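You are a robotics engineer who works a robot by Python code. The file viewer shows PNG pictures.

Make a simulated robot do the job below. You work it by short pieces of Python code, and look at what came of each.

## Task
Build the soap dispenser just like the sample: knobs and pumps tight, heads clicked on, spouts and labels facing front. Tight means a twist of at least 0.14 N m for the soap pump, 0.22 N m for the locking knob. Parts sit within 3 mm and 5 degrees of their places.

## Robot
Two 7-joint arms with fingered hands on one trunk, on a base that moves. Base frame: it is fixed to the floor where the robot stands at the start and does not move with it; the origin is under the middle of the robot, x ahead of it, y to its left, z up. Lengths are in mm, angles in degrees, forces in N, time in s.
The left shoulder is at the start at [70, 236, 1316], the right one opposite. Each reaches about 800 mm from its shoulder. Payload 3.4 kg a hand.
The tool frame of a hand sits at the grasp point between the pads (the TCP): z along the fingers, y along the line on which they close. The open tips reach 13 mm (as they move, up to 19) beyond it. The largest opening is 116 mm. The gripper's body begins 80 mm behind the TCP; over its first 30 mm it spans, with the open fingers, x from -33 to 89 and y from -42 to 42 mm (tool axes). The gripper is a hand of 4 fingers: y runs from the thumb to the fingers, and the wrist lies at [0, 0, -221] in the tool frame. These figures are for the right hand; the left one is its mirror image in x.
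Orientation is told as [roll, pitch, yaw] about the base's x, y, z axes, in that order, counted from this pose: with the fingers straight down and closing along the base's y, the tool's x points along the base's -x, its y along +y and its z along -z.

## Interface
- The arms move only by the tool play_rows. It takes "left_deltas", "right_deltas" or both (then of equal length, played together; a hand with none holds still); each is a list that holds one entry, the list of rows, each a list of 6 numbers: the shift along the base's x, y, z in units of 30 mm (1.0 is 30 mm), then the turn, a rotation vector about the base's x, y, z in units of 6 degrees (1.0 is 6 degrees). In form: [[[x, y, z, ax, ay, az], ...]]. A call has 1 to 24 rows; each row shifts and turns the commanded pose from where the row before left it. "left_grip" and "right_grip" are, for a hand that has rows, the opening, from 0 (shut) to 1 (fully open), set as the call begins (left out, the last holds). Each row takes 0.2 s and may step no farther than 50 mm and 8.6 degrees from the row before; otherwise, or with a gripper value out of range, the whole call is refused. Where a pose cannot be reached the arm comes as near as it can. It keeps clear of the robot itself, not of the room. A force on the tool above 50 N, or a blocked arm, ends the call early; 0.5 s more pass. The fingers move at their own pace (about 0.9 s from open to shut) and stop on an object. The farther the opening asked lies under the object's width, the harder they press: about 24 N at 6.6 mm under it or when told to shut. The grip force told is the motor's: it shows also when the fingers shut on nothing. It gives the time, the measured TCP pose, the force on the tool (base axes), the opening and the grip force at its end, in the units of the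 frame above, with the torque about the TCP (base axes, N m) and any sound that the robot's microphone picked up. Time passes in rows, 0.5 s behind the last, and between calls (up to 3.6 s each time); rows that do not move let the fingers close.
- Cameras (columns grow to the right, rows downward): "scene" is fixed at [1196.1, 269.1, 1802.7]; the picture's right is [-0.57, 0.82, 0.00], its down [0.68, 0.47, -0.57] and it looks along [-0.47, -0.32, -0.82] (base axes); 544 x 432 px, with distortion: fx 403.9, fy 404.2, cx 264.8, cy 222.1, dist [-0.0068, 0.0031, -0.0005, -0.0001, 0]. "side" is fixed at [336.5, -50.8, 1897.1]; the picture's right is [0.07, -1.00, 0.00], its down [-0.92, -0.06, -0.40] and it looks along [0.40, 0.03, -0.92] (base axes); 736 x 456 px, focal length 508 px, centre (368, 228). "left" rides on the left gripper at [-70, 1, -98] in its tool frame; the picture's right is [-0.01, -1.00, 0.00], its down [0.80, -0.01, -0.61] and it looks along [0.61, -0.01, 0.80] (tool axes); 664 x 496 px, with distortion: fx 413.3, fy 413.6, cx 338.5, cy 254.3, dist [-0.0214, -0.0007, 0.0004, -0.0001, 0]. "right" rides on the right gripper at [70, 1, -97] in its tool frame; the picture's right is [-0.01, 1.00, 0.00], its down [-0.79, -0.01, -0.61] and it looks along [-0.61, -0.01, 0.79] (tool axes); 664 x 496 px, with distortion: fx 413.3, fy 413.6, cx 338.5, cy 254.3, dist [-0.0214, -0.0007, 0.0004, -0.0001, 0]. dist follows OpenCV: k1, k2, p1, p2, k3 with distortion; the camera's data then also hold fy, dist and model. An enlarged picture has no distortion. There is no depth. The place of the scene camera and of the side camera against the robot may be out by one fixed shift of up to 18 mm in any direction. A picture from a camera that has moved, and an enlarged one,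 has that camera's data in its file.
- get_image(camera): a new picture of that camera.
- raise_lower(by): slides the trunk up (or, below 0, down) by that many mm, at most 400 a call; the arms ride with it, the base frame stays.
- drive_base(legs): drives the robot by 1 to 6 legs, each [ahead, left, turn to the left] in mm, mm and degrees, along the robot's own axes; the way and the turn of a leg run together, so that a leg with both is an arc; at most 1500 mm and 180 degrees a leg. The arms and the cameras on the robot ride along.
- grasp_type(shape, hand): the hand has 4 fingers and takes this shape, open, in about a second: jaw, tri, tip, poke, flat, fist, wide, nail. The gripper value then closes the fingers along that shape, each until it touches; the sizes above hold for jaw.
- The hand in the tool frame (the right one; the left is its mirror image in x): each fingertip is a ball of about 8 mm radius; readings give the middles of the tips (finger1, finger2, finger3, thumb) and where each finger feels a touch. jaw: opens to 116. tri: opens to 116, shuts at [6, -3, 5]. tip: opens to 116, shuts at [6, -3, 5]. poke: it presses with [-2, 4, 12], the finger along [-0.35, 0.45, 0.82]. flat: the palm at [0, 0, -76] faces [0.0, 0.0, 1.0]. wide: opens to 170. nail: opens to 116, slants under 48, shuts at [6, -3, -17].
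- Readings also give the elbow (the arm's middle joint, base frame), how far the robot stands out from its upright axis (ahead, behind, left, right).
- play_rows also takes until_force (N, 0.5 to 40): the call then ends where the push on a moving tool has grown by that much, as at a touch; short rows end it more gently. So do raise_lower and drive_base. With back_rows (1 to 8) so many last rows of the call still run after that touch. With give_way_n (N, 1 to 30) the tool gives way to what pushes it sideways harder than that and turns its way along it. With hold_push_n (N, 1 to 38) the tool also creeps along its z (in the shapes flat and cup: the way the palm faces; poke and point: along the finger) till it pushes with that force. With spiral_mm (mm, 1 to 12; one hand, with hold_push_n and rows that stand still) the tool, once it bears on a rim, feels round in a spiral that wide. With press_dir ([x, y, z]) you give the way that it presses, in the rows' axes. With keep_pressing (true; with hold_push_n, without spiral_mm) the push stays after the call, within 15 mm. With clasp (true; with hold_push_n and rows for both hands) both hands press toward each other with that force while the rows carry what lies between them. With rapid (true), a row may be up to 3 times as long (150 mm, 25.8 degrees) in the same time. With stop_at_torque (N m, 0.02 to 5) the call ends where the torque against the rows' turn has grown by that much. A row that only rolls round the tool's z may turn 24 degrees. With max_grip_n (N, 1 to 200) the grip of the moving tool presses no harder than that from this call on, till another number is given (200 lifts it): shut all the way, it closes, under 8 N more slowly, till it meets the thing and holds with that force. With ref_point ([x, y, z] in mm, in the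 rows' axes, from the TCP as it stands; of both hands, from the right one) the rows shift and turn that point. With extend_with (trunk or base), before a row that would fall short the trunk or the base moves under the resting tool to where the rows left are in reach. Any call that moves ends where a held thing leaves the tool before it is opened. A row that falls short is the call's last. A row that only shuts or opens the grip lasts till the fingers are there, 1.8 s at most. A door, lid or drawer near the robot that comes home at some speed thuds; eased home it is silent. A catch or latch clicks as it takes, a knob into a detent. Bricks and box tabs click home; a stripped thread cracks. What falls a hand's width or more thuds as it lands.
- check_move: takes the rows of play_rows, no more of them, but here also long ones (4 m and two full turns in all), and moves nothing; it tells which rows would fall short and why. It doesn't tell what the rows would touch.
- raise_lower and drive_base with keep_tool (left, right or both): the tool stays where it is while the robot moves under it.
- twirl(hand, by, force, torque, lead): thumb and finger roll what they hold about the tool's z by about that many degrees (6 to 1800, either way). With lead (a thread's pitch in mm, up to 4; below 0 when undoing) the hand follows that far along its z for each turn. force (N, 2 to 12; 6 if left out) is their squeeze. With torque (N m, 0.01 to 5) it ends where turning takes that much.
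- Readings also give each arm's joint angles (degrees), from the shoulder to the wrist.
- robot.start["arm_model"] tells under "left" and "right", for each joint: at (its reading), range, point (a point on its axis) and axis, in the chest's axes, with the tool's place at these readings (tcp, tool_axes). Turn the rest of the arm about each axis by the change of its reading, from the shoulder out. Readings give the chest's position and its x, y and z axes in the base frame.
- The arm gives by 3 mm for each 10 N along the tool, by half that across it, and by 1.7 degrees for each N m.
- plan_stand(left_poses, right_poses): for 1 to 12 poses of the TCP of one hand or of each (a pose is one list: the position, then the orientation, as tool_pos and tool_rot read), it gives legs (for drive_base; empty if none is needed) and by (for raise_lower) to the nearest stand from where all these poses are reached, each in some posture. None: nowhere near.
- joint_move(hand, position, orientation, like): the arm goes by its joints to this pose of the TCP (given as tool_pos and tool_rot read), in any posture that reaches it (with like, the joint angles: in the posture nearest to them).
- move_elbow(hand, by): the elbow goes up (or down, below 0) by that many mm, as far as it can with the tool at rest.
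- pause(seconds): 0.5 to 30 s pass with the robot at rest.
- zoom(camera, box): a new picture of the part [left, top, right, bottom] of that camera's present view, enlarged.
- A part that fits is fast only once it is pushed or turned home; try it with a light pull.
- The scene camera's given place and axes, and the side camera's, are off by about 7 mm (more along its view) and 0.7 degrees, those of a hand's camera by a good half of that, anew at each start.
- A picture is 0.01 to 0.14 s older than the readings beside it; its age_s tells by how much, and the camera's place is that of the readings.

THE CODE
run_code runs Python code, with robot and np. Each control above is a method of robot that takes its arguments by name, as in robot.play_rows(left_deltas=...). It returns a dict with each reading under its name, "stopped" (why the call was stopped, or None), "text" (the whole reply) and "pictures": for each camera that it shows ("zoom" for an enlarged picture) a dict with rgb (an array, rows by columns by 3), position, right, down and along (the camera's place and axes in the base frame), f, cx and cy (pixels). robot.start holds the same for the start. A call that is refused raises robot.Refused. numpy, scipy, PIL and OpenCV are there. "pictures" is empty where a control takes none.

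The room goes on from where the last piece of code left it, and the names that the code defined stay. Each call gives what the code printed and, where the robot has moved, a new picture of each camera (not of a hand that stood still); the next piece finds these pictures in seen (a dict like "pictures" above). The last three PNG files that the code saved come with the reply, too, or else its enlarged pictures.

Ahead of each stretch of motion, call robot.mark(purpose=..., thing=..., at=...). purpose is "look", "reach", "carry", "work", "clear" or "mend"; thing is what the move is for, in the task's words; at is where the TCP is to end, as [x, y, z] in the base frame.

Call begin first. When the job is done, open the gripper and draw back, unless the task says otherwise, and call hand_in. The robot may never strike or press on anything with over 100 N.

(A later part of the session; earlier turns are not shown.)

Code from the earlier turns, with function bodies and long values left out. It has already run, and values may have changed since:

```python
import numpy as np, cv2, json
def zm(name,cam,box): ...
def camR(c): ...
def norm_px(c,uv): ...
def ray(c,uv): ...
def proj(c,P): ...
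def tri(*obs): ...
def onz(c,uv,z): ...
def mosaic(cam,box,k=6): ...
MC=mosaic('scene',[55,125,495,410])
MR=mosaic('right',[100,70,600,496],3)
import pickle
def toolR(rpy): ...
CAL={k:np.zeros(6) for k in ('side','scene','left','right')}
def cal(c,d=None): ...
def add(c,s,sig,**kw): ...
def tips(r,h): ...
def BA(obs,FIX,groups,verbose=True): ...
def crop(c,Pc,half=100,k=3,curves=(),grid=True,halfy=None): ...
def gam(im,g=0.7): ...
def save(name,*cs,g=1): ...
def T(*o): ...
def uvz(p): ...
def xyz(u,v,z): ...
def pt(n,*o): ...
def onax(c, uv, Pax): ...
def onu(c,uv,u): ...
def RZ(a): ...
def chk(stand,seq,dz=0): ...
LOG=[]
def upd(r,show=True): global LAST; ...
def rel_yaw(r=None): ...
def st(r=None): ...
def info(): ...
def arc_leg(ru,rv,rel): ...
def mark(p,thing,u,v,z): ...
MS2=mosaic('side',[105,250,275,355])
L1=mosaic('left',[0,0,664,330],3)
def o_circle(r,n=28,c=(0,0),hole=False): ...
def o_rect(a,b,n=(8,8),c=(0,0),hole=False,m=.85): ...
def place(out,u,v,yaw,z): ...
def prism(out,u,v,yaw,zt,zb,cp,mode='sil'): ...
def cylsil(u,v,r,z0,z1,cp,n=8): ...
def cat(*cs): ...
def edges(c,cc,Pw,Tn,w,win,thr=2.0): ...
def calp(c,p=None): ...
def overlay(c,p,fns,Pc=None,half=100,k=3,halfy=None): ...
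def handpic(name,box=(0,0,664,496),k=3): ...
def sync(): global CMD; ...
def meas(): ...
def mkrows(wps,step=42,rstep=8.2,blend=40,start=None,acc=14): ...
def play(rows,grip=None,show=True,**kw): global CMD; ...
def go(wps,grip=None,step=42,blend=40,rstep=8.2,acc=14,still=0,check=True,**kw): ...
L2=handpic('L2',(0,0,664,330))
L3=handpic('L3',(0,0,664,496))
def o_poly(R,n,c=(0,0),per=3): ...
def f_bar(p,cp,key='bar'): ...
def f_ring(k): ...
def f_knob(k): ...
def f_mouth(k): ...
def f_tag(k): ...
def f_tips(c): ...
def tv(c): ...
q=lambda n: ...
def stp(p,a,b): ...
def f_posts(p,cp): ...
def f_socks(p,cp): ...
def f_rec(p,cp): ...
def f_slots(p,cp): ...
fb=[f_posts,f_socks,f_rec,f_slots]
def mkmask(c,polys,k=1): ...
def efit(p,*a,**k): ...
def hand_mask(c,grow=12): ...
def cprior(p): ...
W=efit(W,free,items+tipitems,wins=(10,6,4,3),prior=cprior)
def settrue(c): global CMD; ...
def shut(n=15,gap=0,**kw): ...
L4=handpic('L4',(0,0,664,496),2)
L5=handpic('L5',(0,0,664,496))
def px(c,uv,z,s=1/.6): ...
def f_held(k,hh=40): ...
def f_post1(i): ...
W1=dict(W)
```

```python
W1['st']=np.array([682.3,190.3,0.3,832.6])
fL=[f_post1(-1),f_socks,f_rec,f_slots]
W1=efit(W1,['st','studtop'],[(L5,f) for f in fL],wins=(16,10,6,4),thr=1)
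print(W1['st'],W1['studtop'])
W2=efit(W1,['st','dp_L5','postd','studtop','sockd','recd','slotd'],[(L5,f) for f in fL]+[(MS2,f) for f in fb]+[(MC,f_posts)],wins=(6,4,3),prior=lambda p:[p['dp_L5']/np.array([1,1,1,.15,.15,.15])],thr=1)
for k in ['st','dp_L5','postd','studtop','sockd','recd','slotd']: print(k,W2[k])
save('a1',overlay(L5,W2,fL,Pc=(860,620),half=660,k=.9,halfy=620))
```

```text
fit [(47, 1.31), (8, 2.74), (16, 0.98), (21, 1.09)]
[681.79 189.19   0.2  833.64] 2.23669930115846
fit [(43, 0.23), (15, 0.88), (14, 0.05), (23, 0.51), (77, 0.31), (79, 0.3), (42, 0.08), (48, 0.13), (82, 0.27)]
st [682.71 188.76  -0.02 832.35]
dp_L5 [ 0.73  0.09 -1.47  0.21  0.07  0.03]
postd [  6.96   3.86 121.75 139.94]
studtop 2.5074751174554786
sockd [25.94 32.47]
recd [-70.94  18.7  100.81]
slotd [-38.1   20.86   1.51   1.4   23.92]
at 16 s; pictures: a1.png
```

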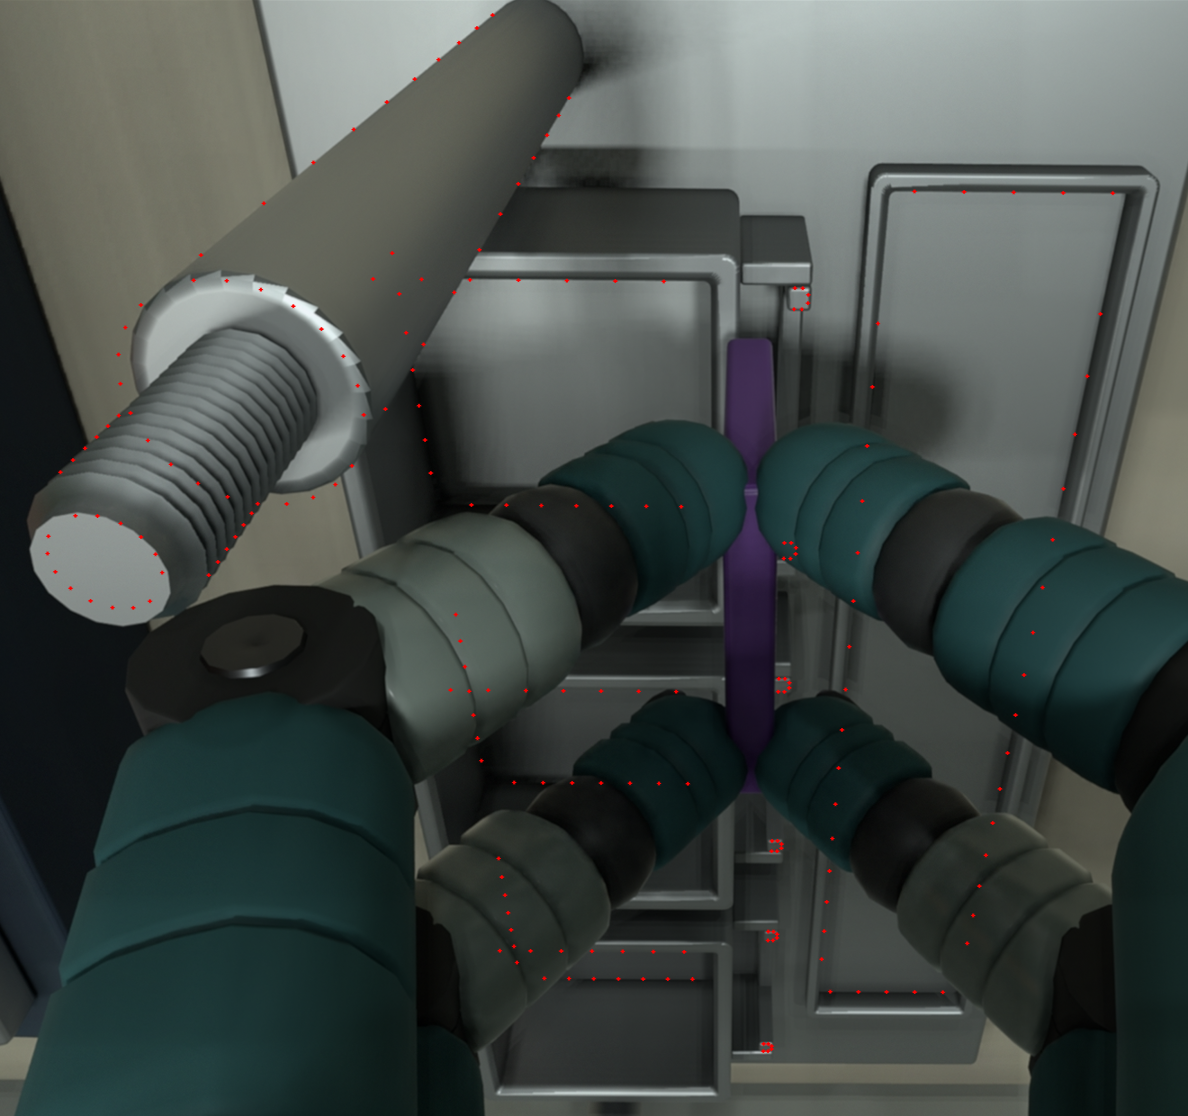

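```python
for k in ['st','dp_L5','postd','sockd','recd','slotd']: W[k]=W2[k]
W['studtop']=np.array(3.0); L5['dp']=W['dp_L5'].copy(); settrue(L5); print('true TCP',CMD)
def toolray(c,uv):
    s=c['state']; R=toolR(s['left_tool_rot']); o,d=ray(cal(c),uv); return (o-c['tcp'])@R,d@R
def ontz(c,uv,z):
    o,d=toolray(c,uv); return o+d*(z-o[2])/d[2]
S=lambda *uv:np.array(uv)/.6+(1/.6-1)/2
for z in (-2,-1,0,1): print(z,ontz(L5,S(620.5,325),z),ontz(L5,S(621,527),z))
for z in (38,39,40,41): print(z,ontz(L5,S(607,227),z),ontz(L5,S(634,227),z))
print('socket front',px(L5,(611,200),864.5),px(L5,(609,400),864.5),'block back',px(L5,(646,199),856.3),'side wall',px(L5,(630,189),856.3))
```

```text
true TCP [652.3  120.33 912.13 -89.95]
-2 [-22.72  -0.41  -2.  ] [19.23 -1.19 -2.  ]
-1 [-22.21  -0.42  -1.  ] [20.16 -1.22 -1.  ]
0 [-21.69  -0.44   0.  ] [21.09 -1.24  0.  ]
1 [-21.17  -0.46   1.  ] [22.01 -1.27  1.  ]
38 [-23.2    1.82  38.  ] [-23.24  -3.46  38.  ]
39 [-22.83   1.82  39.  ] [-22.87  -3.49  39.  ]
40 [-22.46   1.82  40.  ] [-22.5   -3.53  40.  ]
41 [-22.09   1.82  41.  ] [-22.14  -3.56  41.  ]
socket front [653.35  95.44 864.5 ] [653.38 144.17 864.5 ] block back [645.82  97.97 856.3 ] side wall [649.3   95.88 856.3 ]
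at 16 s; pictures: none, as the robot has not moved
```

```python
go([(650.45,118.8,906,-90.8),(650.45,118.8,877.3,-90.8)],step=6,acc=4,blend=3,until_force=3)
c=handpic('L6',(200,40,500,330)); save('a1',c,g=.8)
```

```text
t 17.6 uvz [651.27 117.2  908.4 ] rot [-0.2, 0.1, -78.3] yaw -90.7 F [0.4, 0.3, -0.7] M [-0.01, 0.0, 0.02] gap 2.5 gf 15.4 stopped stopped in row 3 (left hand): the force on the tool changed by as much as was asked; the commanded pose now lies on the row's line, as far along as the tool got
    left_touch: [[-18.8, 3.7, 4.0], [19.0, 3.1, 4.2], [20.2, -3.6, 4.4], [-18.9, -3.1, 3.7]] | left joints allow a turn about the tool's z of: [170.0, -200.0] | stopped in row 3 (left hand): the force on the tool changed by as much as was asked; the commanded pose now lies on the row's line, as far along as the tool got
    rows 7 meas-cmd [ 0.82 -1.6  31.1   0.12]
at 18 s; pictures: scene, left, side, a1.png
```

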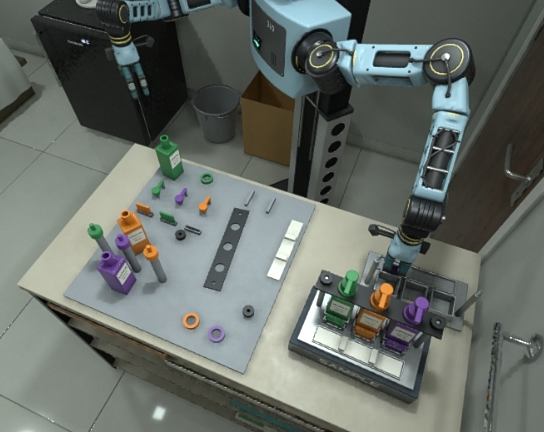

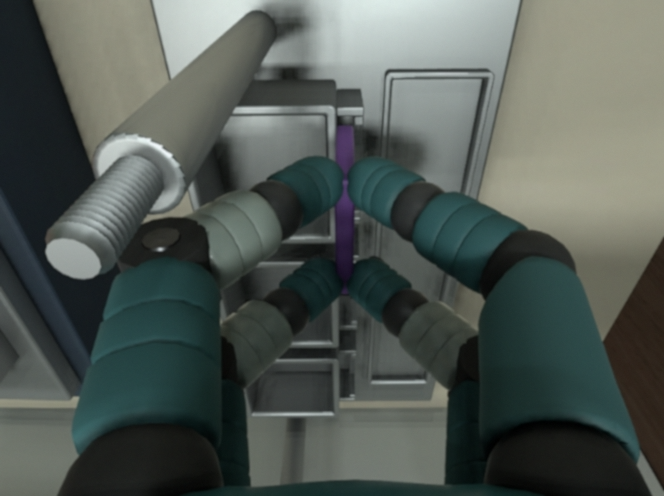

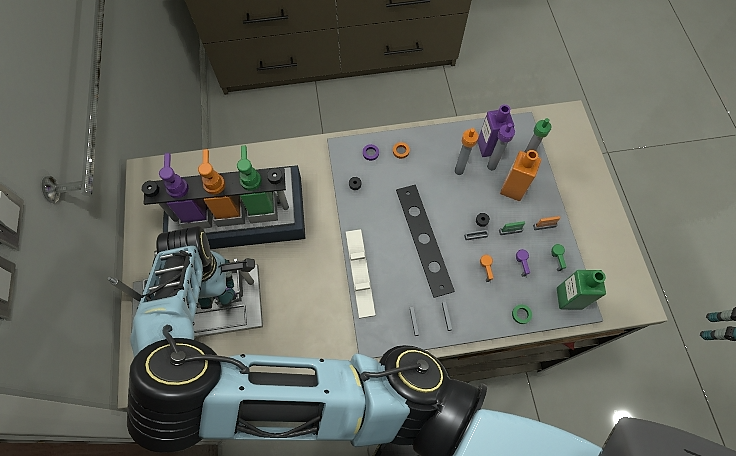

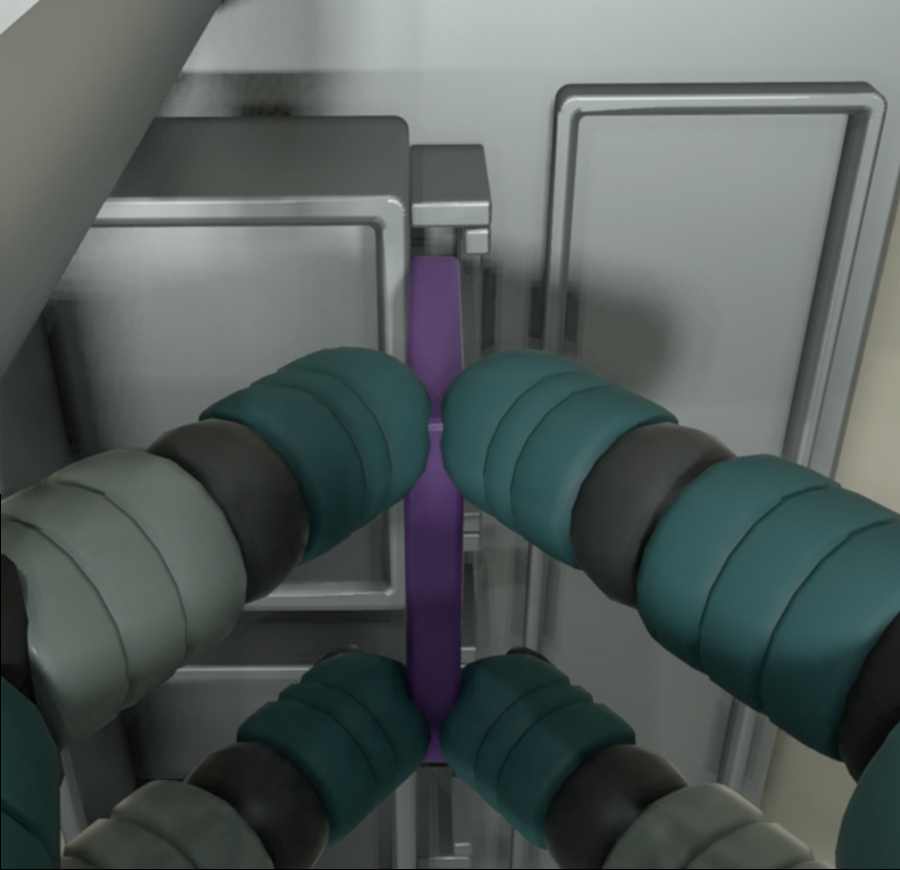

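```python
def locate(c,fns,wins=(12,7,4,3),rot=.15,tr=1.5,thr=1,p=None,show=True):
    p=dict(W if p is None else p); k='dp_'+c['id']; p[k]=c['dp'].copy()
    q=efit(p,[k],[(c,f) for f in fns],wins=wins,prior=lambda p:[p[k]/np.array([tr,tr,tr,rot,rot,rot])],thr=thr,verbose=show)
    c['dp']=q[k].copy(); print('dp',uvz(c['dp'][:3]),c['dp'][3:],'sd',q['_sd'].get(k)); settrue(c); print('true TCP',CMD); return q
L6=handpic('L6',(0,0,664,496)); hand_mask(L6)
L6['dp']=np.array([0,1,-1.,0,0,0])
q=locate(L6,[f_post1(-1),f_socks,f_rec,f_slots])
for uv,z in (((409,235),864.8),((404,590),864.8),((411,258),866),((458,258),866),((464,240),856.3),((435,225),856.3)): print(uvz(onz(calp(c if False else L6),np.array(uv)+[600,120],z)))
save('a2',overlay(L6,q,[f_post1(-1),f_socks,f_rec,f_slots],Pc=(860,620),half=660,k=.7,halfy=620))
```

```text
fit [(43, 0.54), (16, 0.42), (13, 0.26), (24, 0.48)]
dp [0.3  0.23 0.4 ] [ 0.03  0.17 -0.08] sd [0.04 0.05 0.09 0.02 0.04 0.04]
true TCP [651.57 117.42 908.8  -90.76]
[652.93  94.1  864.8 ]
[654.19 145.82 864.8 ]
[652.71  96.44 866.  ]
[647.11  96.48 866.  ]
[646.05  97.85 856.3 ]
[649.71  95.92 856.3 ]
at 18 s; pictures: a2.png
```

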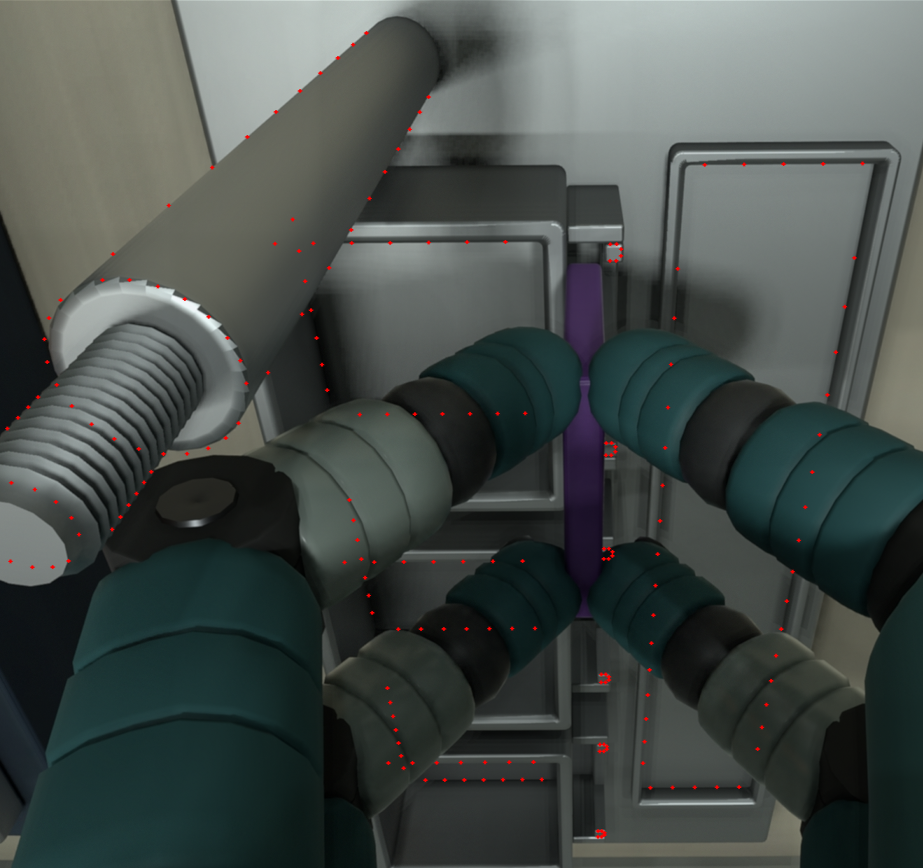

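```python
CMD=np.array([651.57,117.42,908.2,-90.76])
go([(650.9,117.9,908.0,-90.76),(650.9,117.9,877.8,-90.76)],step=5,acc=1.5,blend=.5,until_force=4)
c=handpic('L7',(200,40,500,330)); save('a1',cv2.resize(c['rgb'],None,fx=.7,fy=.7,interpolation=cv2.INTER_AREA),g=.8)
```

```text
t 19.2 uvz [649.1  117.57 899.5 ] rot [-0.2, 0.3, -78.4] yaw -90.8 F [-0.1, -1.2, 0.5] M [0.01, -0.03, 0.0] gap 2.9 gf 14.7 stopped stopped in row 5 (left hand): the force on the tool changed by as much as was asked; the commanded pose now lies on the row's line, as far along as the tool got
    left_touch: [[-19.3, 2.1, 4.1], [18.5, 2.1, 4.7], [18.7, -3.2, 3.8], [-18.9, -3.4, 3.6]] | left joints allow a turn about the tool's z of: [170.0, -200.0] | stopped in row 5 (left hand): the force on the tool changed by as much as was asked; the commanded pose now lies on the row's line, as far along as the tool got
    rows 9 meas-cmd [-1.8  -0.33 21.7  -0.02]
at 19 s; pictures: scene, left, side, a1.png
```

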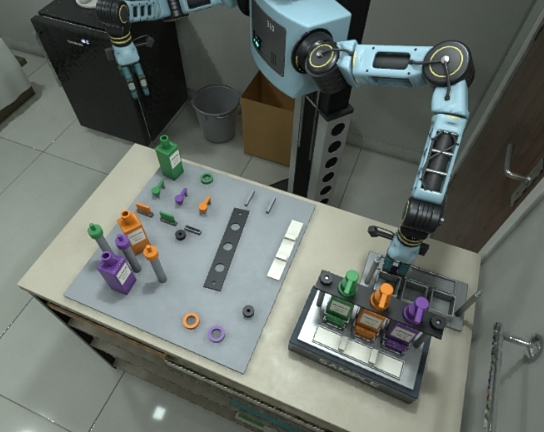

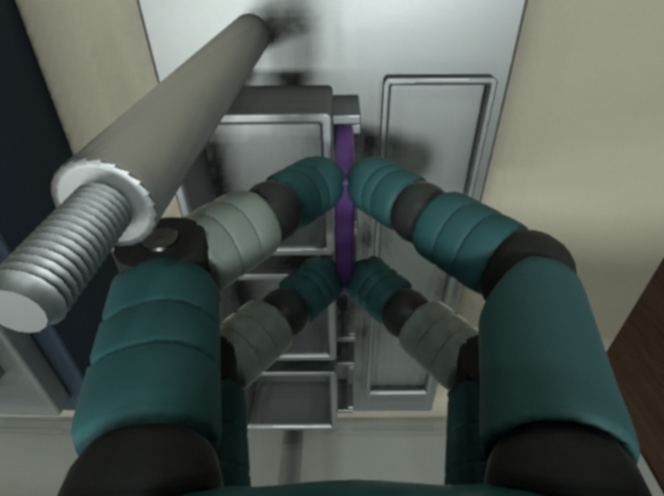

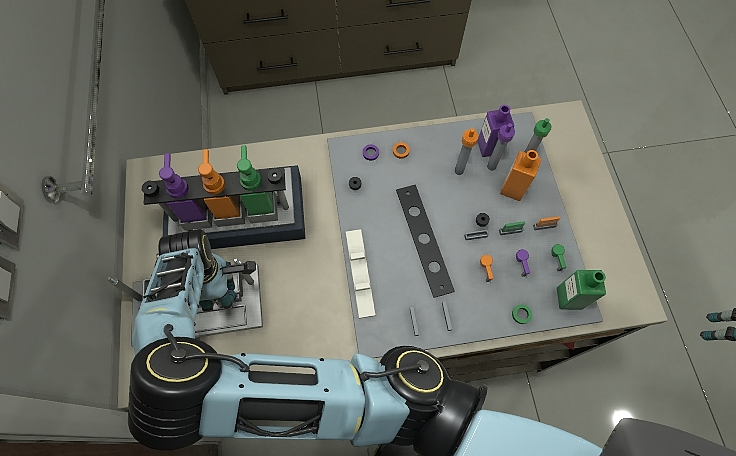

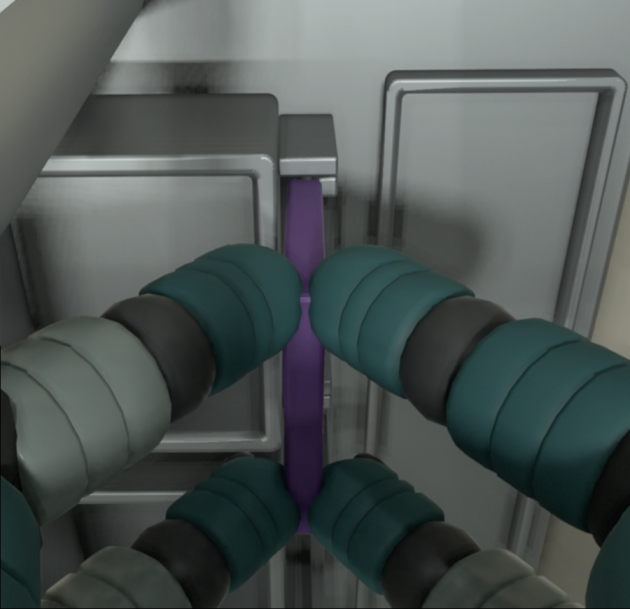

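```python
sync(); c0=CMD.copy()
go([c0+[1.0,0,0.3,0],c0+[1.0,0,-21.5,0]],step=5,acc=1.2,blend=.3,until_force=5)
c=handpic('L7',(200,40,500,330)); save('a1',cv2.resize(c['rgb'],None,fx=.7,fy=.7,interpolation=cv2.INTER_AREA),g=.8)
```

```text
t 20.5 uvz [649.53 117.68 899.5 ] rot [-0.2, 0.4, -78.4] yaw -90.8 F [-0.4, -0.1, 0.5] M [0.03, 0.0, -0.01] gap 3.0 gf 14.8 stopped stopped in row 4 (left hand): the force on the tool changed by as much as was asked; the commanded pose now lies on the row's line, as far along as the tool got
    left_touch: [[-18.6, 2.7, 4.0], [18.4, 3.0, 3.7], [18.7, -3.0, 4.0], [-19.3, -3.3, 4.1]] | left joints allow a turn about the tool's z of: [170.0, -200.0] | stopped in row 4 (left hand): the force on the tool changed by as much as was asked; the commanded pose now lies on the row's line, as far along as the tool got
    rows 8 meas-cmd [-0.57  0.11 21.5   0.  ]
at 21 s; pictures: scene, side, a1.png
```

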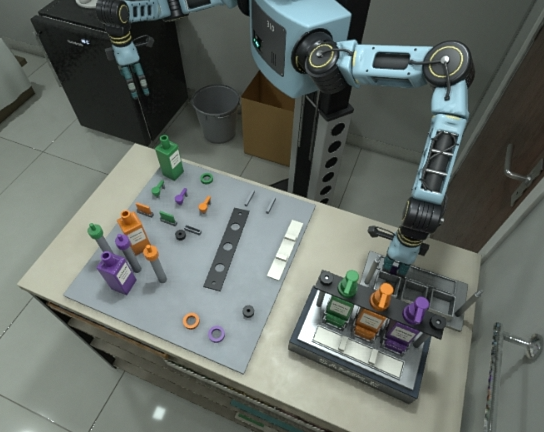

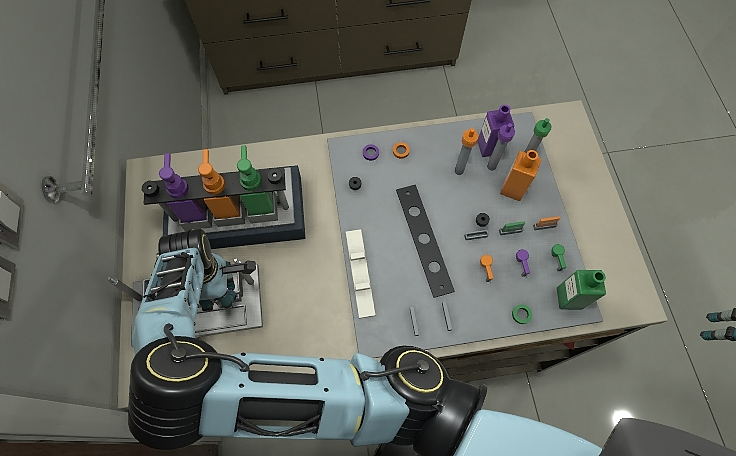

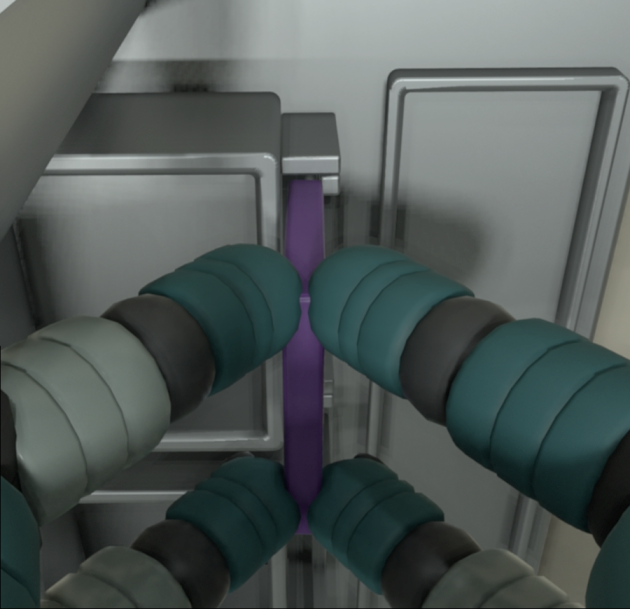

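```python
c=handpic('L7',(290,85,400,165),6); d=mosaic('left',[290,200,400,282],6)
e=mosaic('scene',[370,240,430,300],6)
save('a1',crop(c,(330,200),150,2.5,halfy=140),crop(d,(330,200),150,2.5,halfy=140),g=.7)
save('a2',crop(e,(170,190),110,3.5),g=.7)
```

```text
at 21 s; pictures: a1.png, a2.png
```

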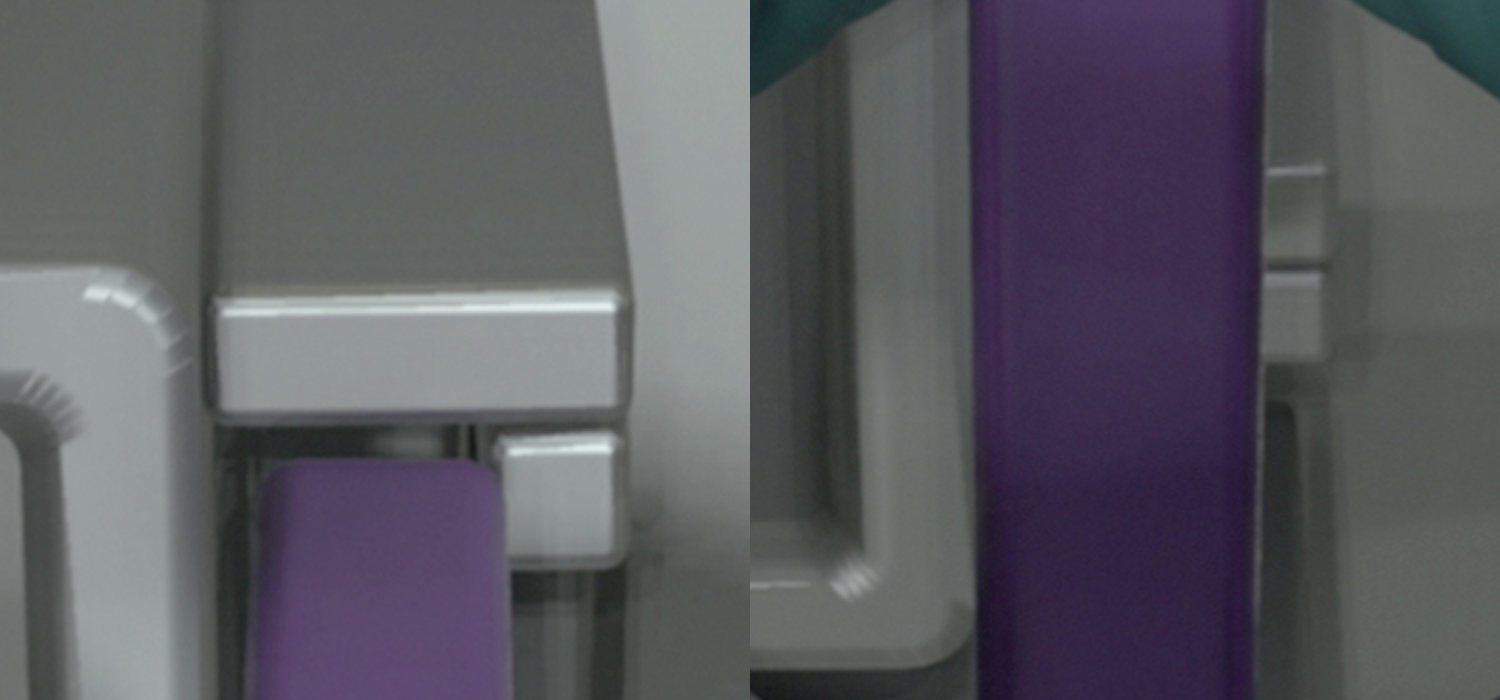

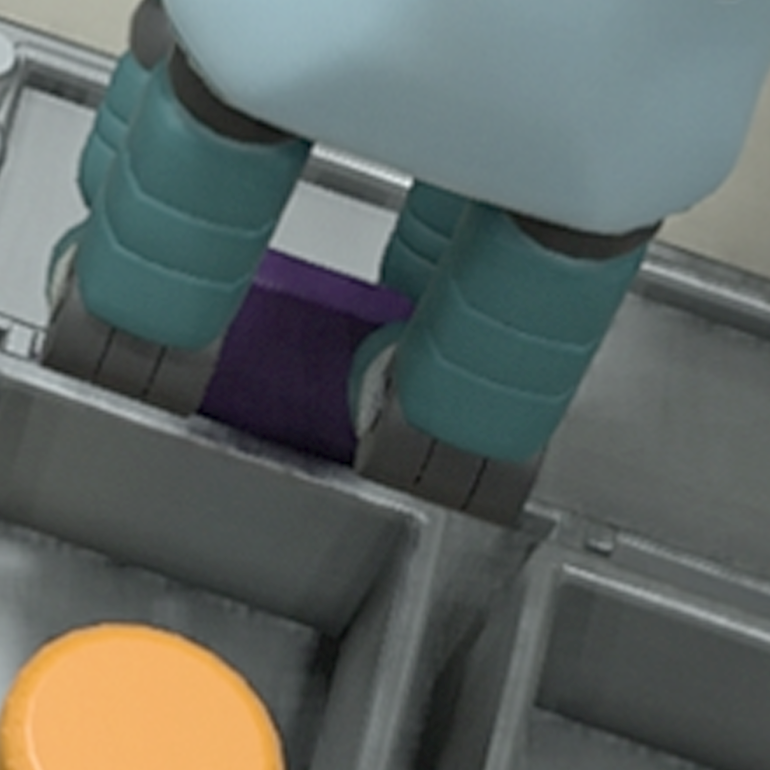

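```python
def rowd(du=0,dv=0,dz=0,dy=0): return [float(x) for x in list(xyz(du,dv,dz)/30)+[0,0,dy/6]]
sync()
r=play([rowd(0.95,0.1,0.6),rowd(),rowd(dz=-1.5),rowd(dz=-2.5)]+[rowd(dz=-4.5)]*4,until_force=5)
c=handpic('L7',(200,40,500,330)); save('a1',cv2.resize(c['rgb'],None,fx=.7,fy=.7,interpolation=cv2.INTER_AREA),g=.8)
```

```text
t 22.1 uvz [649.79 116.5  899.3 ] rot [-0.1, 0.3, -78.4] yaw -90.8 F [-0.3, -0.3, 1.1] M [-0.02, 0.01, 0.01] gap 3.0 gf 15.3 stopped stopped in row 6 (left hand): the force on the tool changed by as much as was asked; the commanded pose now lies on the row's line, as far along as the tool got
    left_touch: [[-18.7, 2.4, 4.4], [18.7, 2.9, 3.9], [18.9, -3.1, 5.0], [-19.4, -2.4, 3.4]] | left joints allow a turn about the tool's z of: [170.0, -200.0] | stopped in row 6 (left hand): the force on the tool changed by as much as was asked; the commanded pose now lies on the row's line, as far along as the tool got
at 22 s; pictures: scene, side, a1.png
```

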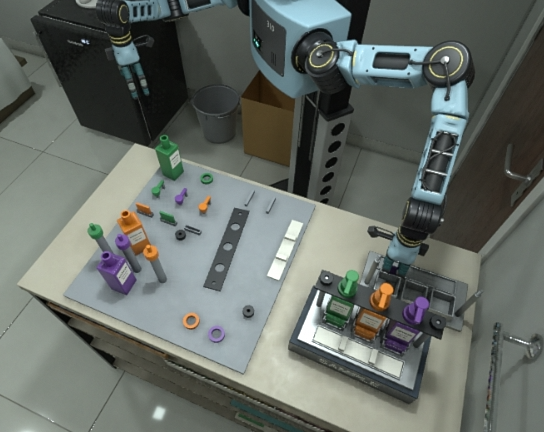

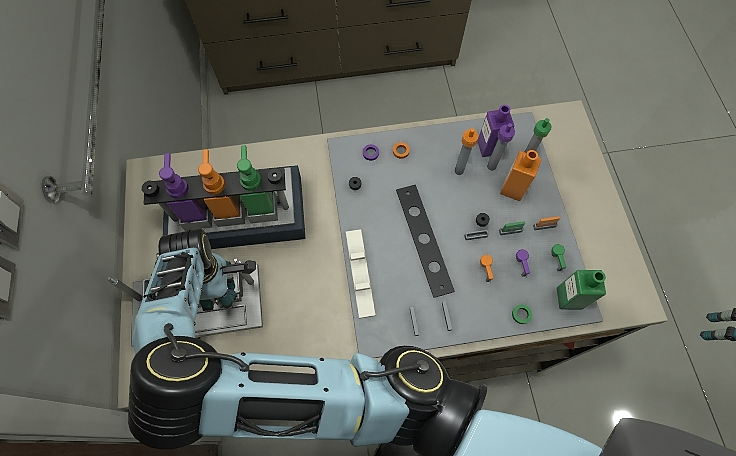

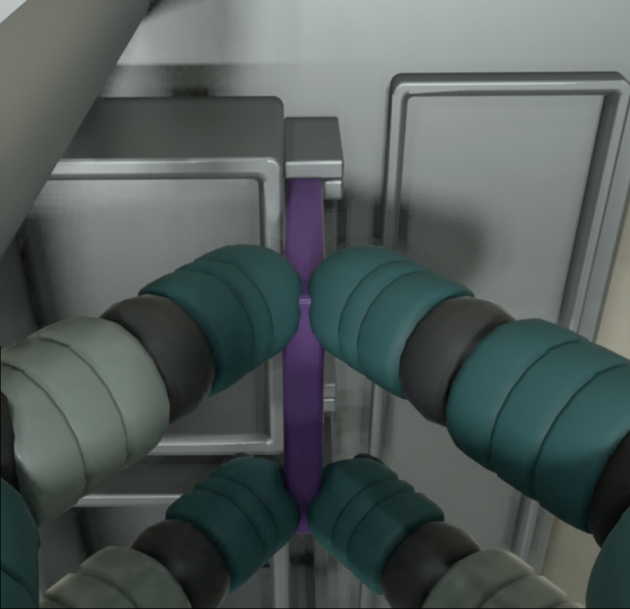

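```python
c=handpic('L7',(290,85,400,165),6); d=mosaic('left',[290,200,400,282],6)
save('a1',crop(c,(330,200),150,2.5,halfy=140),crop(d,(330,200),150,2.5,halfy=140),g=.7); info()
for l in LOG[-5:]: print(l['left_joint angles'],l['chest position'],l['left_tool_pos'])
```

```text
joints [55.9, 132.4, -101.8, 98.5, 111.6, -51.4, -4.6] elbow [ 410.48   74.32 1302.  ] base [ 170.01 -320.19] -40.2 chest z 1215.0
tips [[-18.3, 7.4, 4.0], [19.0, 7.9, 3.6], [19.1, -8.4, 4.0], [-19.4, -8.4, 4.7]]
[55.5, 133.8, -99.6, 98.6, 112.2, -53.5, -4.4] [232.1, -276.7, 1215.1] [610.6, 257.3, 913.6]
[55.5, 133.5, -100.3, 99.0, 111.7, -52.7, -4.6] [232.3, -276.6, 1215.0] [611.0, 254.1, 908.4]
[55.8, 132.6, -101.8, 98.7, 111.4, -51.4, -4.6] [232.5, -276.5, 1215.0] [608.8, 254.0, 899.5]
[55.8, 132.5, -101.7, 98.5, 111.5, -51.4, -4.6] [232.5, -276.6, 1214.9] [609.2, 254.2, 899.5]
[55.9, 132.4, -101.8, 98.5, 111.6, -51.4, -4.6] [232.3, -276.8, 1215.0] [609.7, 253.1, 899.3]
at 22 s; pictures: a1.png
```

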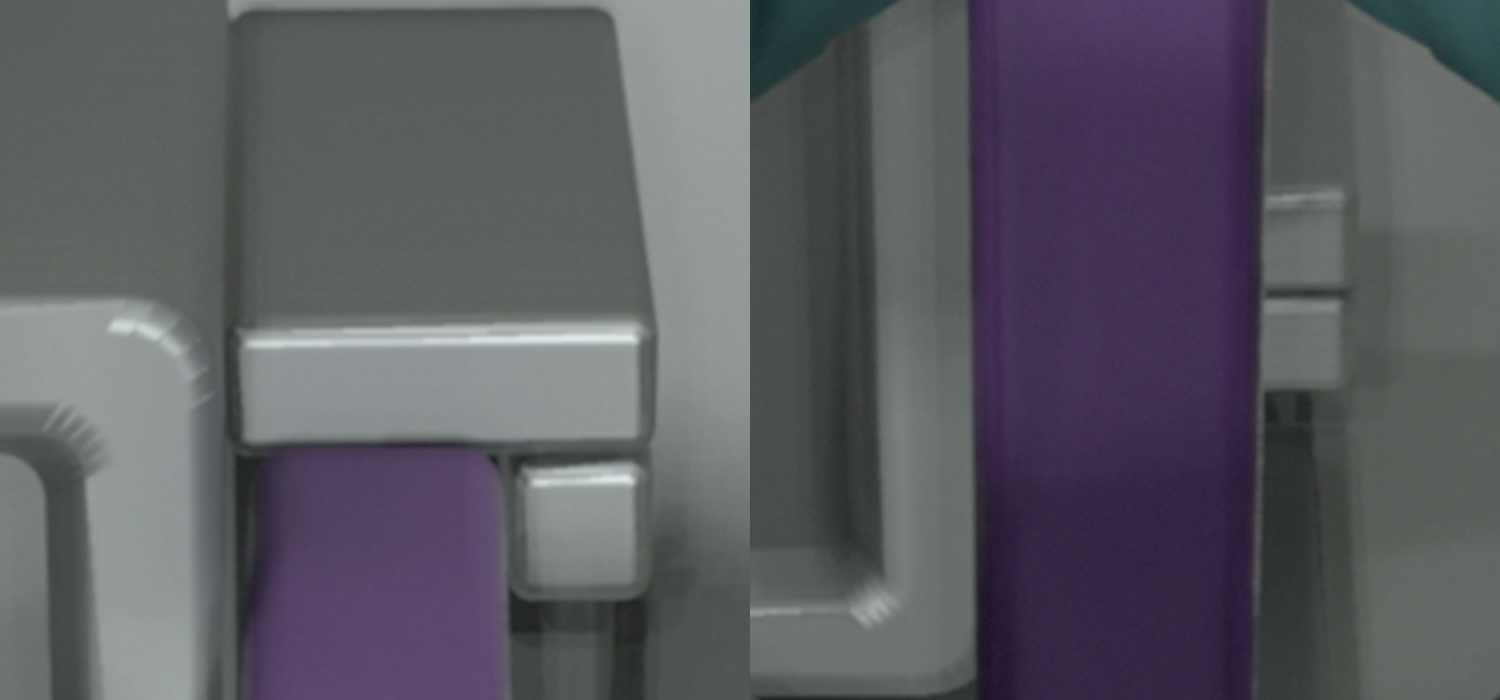

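```python
r=play([rowd(0.05,0.45)]*3+[rowd()]*8,hold_push_n=3)
c=handpic('L7',(200,40,500,330)); save('a1',cv2.resize(c['rgb'],None,fx=.7,fy=.7,interpolation=cv2.INTER_AREA),g=.8)
```

```text
t 24.6 uvz [651.22 118.85 891.5 ] rot [-0.2, 0.3, -78.4] yaw -90.8 F [-0.2, -0.4, 0.3] M [-0.04, 0.01, 0.04] gap 3.1 gf 15.2 stopped None
    left_mean force: [-0.11, -0.47, 0.08] | left_touch: [[-19.0, 2.6, 4.4], [18.8, 3.0, 3.6], [18.3, -3.2, 3.6], [-18.9, -3.1, 4.1]] | left joints allow a turn about the tool's z of: [170.0, -200.0]
at 25 s; pictures: scene, left, side, a1.png
```

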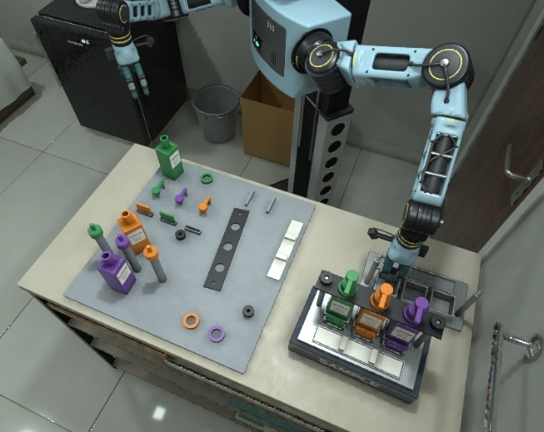

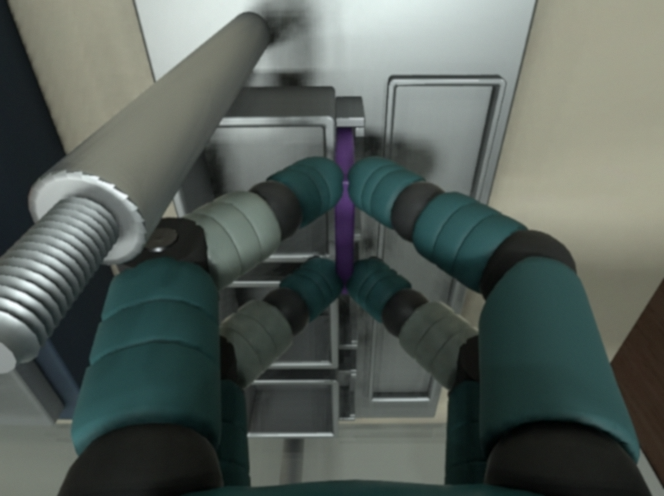

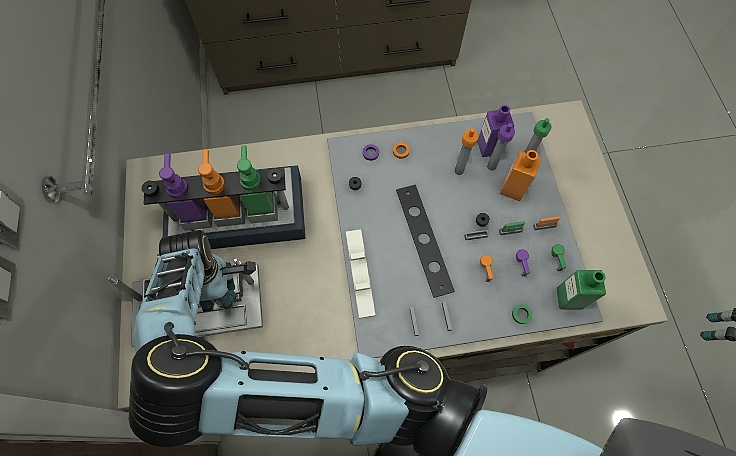

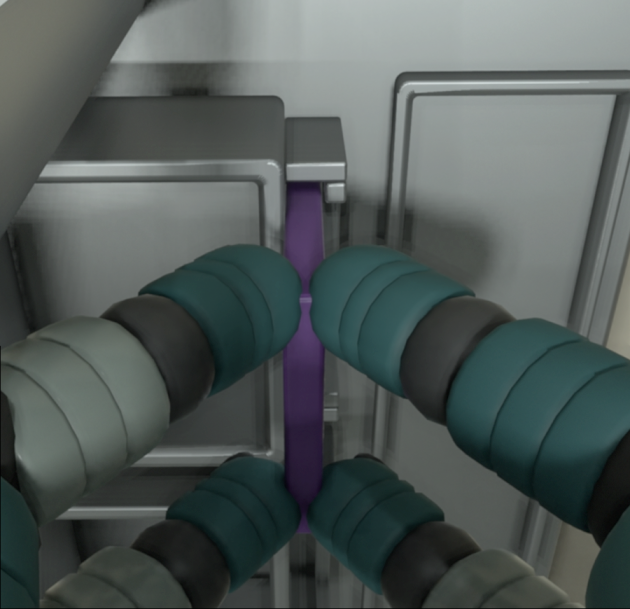

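```python
sync(); r=play([rowd(dz=-3),rowd(dz=-4.5),rowd(dz=-4),rowd(dz=-2.5),rowd(dz=-1)],until_force=4)
c=handpic('L7',(200,40,500,330)); save('a1',cv2.resize(c['rgb'],None,fx=.7,fy=.7,interpolation=cv2.INTER_AREA),g=.8)
```

```text
t 26.0 uvz [651.03 117.97 878.5 ] rot [-0.1, 0.3, -78.4] yaw -90.8 F [-0.4, -2.2, 0.5] M [-0.03, 0.04, -0.02] gap 3.1 gf 14.9 stopped None
    left_touch: [[-18.9, 2.9, 4.5], [18.6, 2.2, 3.9], [19.7, -3.0, 4.2], [-18.9, -3.4, 3.7]] | left joints allow a turn about the tool's z of: [170.0, -200.0]
at 26 s; pictures: scene, left, side, a1.png
```

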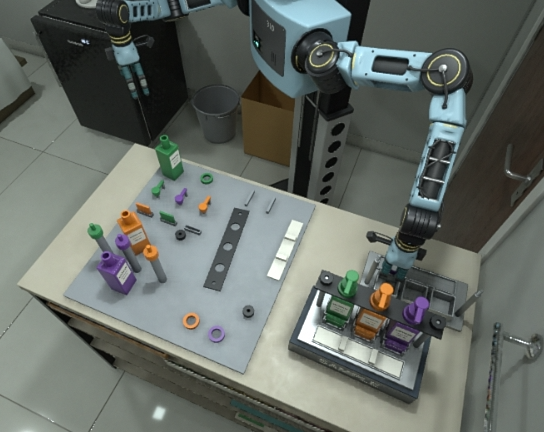

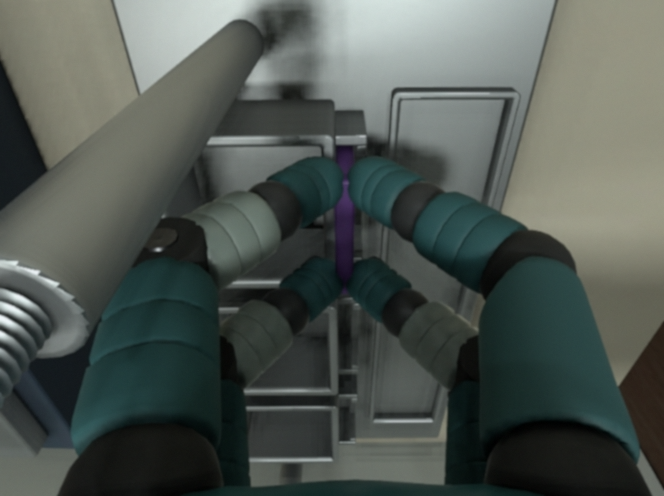

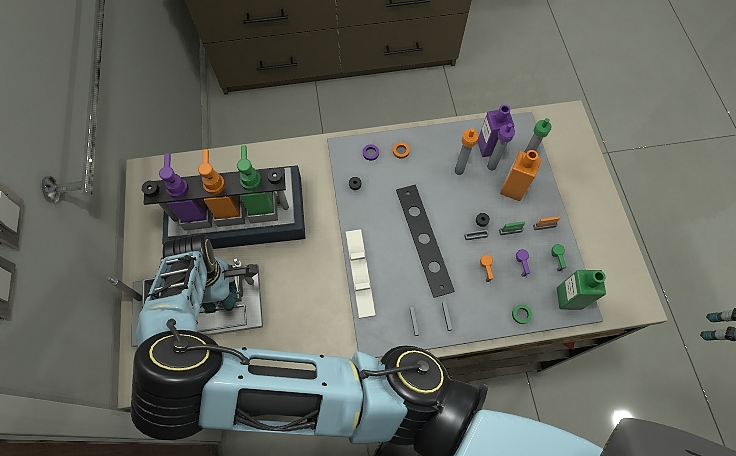

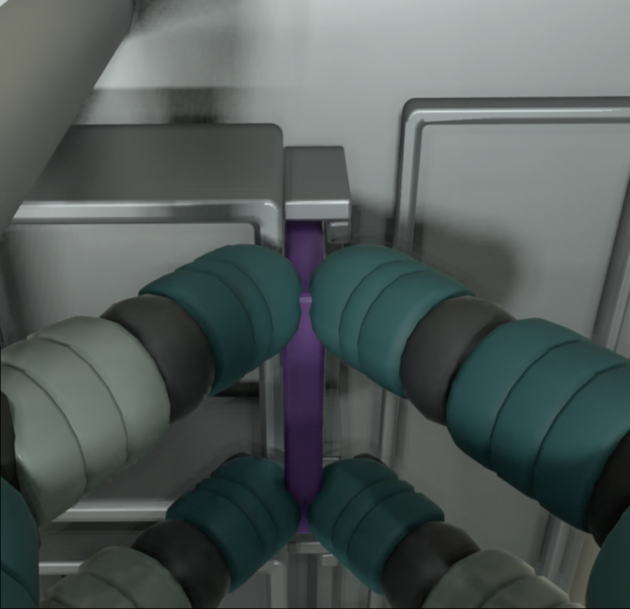

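```python
sync(); mark('clear','lotion tag',651,118,905)
r=play([[0.]*6],grip=24)
L8=handpic('L8',(0,0,664,496)); hand_mask(L8)
q=locate(L8,[f_post1(-1),f_socks,f_rec,f_slots])
p=dict(W); p['dp_L8']=L8['dp']; p['t1']=np.array([649.7,118.8,0,874.]); L8n=dict(L8); L8n.pop('mask')
p=efit(p,['t1'],[(L8n,f_tag('t1'))],wins=(30,15,6,3)); print(p['t1'])
save('a1',overlay(L8n,p,[f_tag('t1'),f_slots],Pc=(1030,650),half=300,k=1,halfy=330))
```

```text
t 27.1 uvz [651.32 119.75 877.9 ] rot [-0.1, 0.3, -78.4] yaw -90.8 F [0.2, 0.0, 0.3] M [0.0, 0.0, -0.01] gap 25.9 gf 0.0 stopped None
    left_mean force: [0.07, -0.54, 0.26] | left joints allow a turn about the tool's z of: [170.0, -200.0]
fit [(16, 0.13), (28, 0.98), (18, 0.23), (36, 0.65)]
dp [ 0.5  -0.18 -0.52] [ 0.05  0.02 -0.  ] sd [0.04 0.05 0.07 0.03 0.06 0.04]
true TCP [651.82 119.56 877.38 -90.78]
fit [(26, 0.48)]
[649.7  117.6    0.09 875.15]
at 27 s; pictures: scene, left, side, a1.png
```

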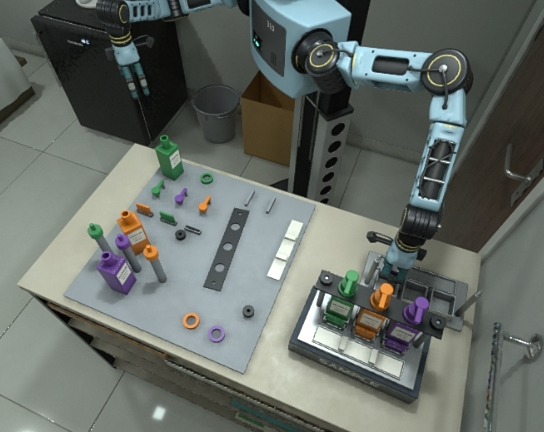

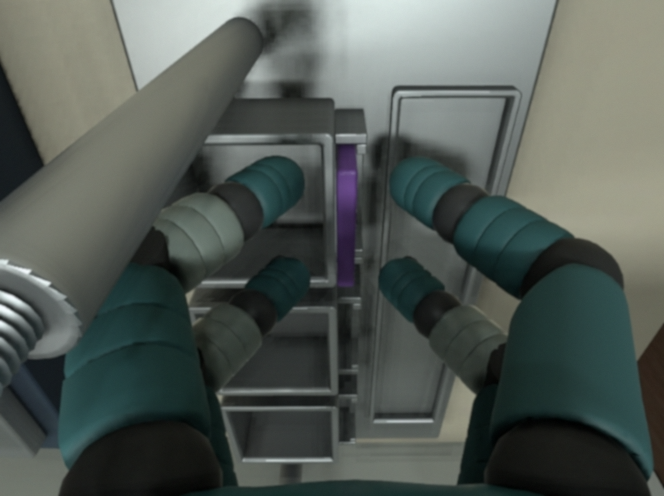

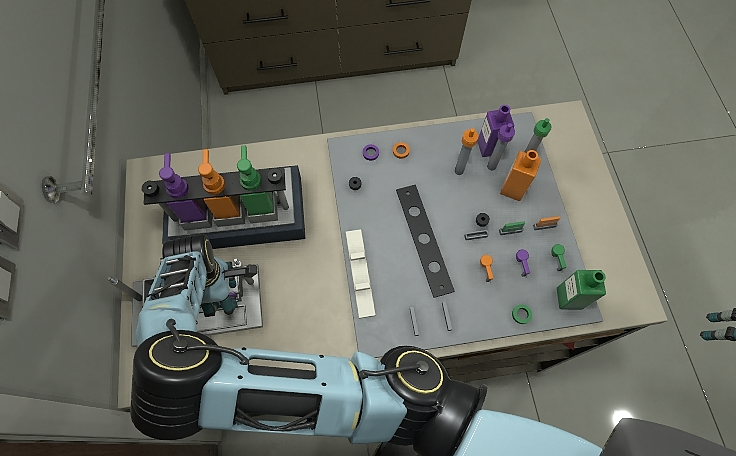

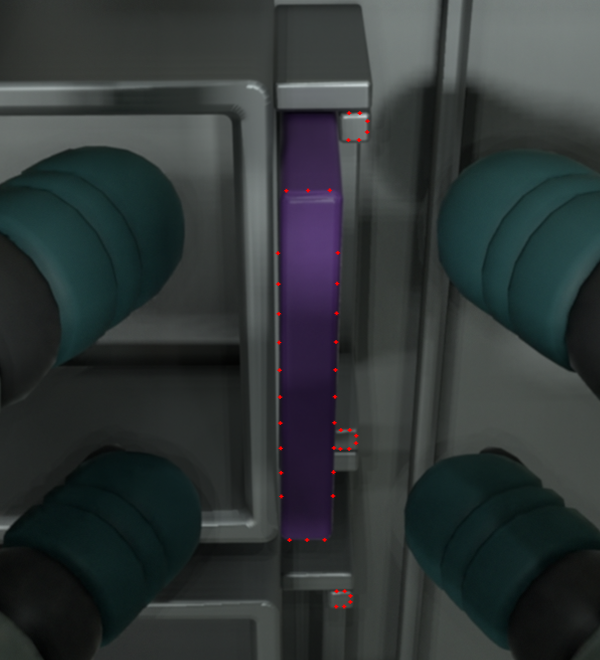

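```python
mark('reach','shampoo tag',713.6,-516.7,871.3)
go([(651,119.5,912,-90.8),(600,119,925,-90.5),(595,10,940,-90),(713.6,-516.7,930,-90),(713.6,-516.7,893,-90)],blend=[15,25,80,25]); info()
L9=handpic('L9',(0,0,664,496)); hand_mask(L9); L9n=dict(L9); L9n.pop('mask')
q=locate(L9,[f_bar,f_knob('k2'),f_tag('tagg'),f_tag('tago')],wins=(20,10,5,3))
save('a1',overlay(L9,q,[f_bar,f_knob('k2'),f_tag('tagg'),f_tag('tago')],Pc=(1000,650),half=650,k=.6,halfy=650))
```

```text
t 32.0 uvz [ 713.41 -517.18  892.9 ] rot [-0.1, 0.2, -77.8] yaw -90.2 F [-0.3, 0.0, 0.6] M [0.03, 0.03, 0.03] gap 26.2 gf 0.1 stopped None
    left joints allow a turn about the tool's z of: [250.0, -140.0]
    rows 20 meas-cmd [-0.19 -0.48 -0.1  -0.18]
joints [56.6, 31.8, -56.3, 78.0, 59.4, -97.0, 76.0] elbow [ 610.62 -227.5  1095.8 ] base [ 170.01 -320.19] -40.2 chest z 1214.0
tips [[-19.4, 19.6, 4.2], [18.8, 19.8, 4.3], [18.9, -19.7, 4.0], [-19.5, -19.6, 4.1]]
fit [(69, 0.47), (0, None), (26, 0.4), (3, 0.11)]
dp [ 0.19 -0.26 -0.11] [ 0.19  0.04 -0.05] sd [0.05 0.08 0.23 0.05 0.07 0.03]
true TCP [ 713.6  -517.43  892.79  -90.23]
at 32 s; pictures: scene, left, side, a1.png
```

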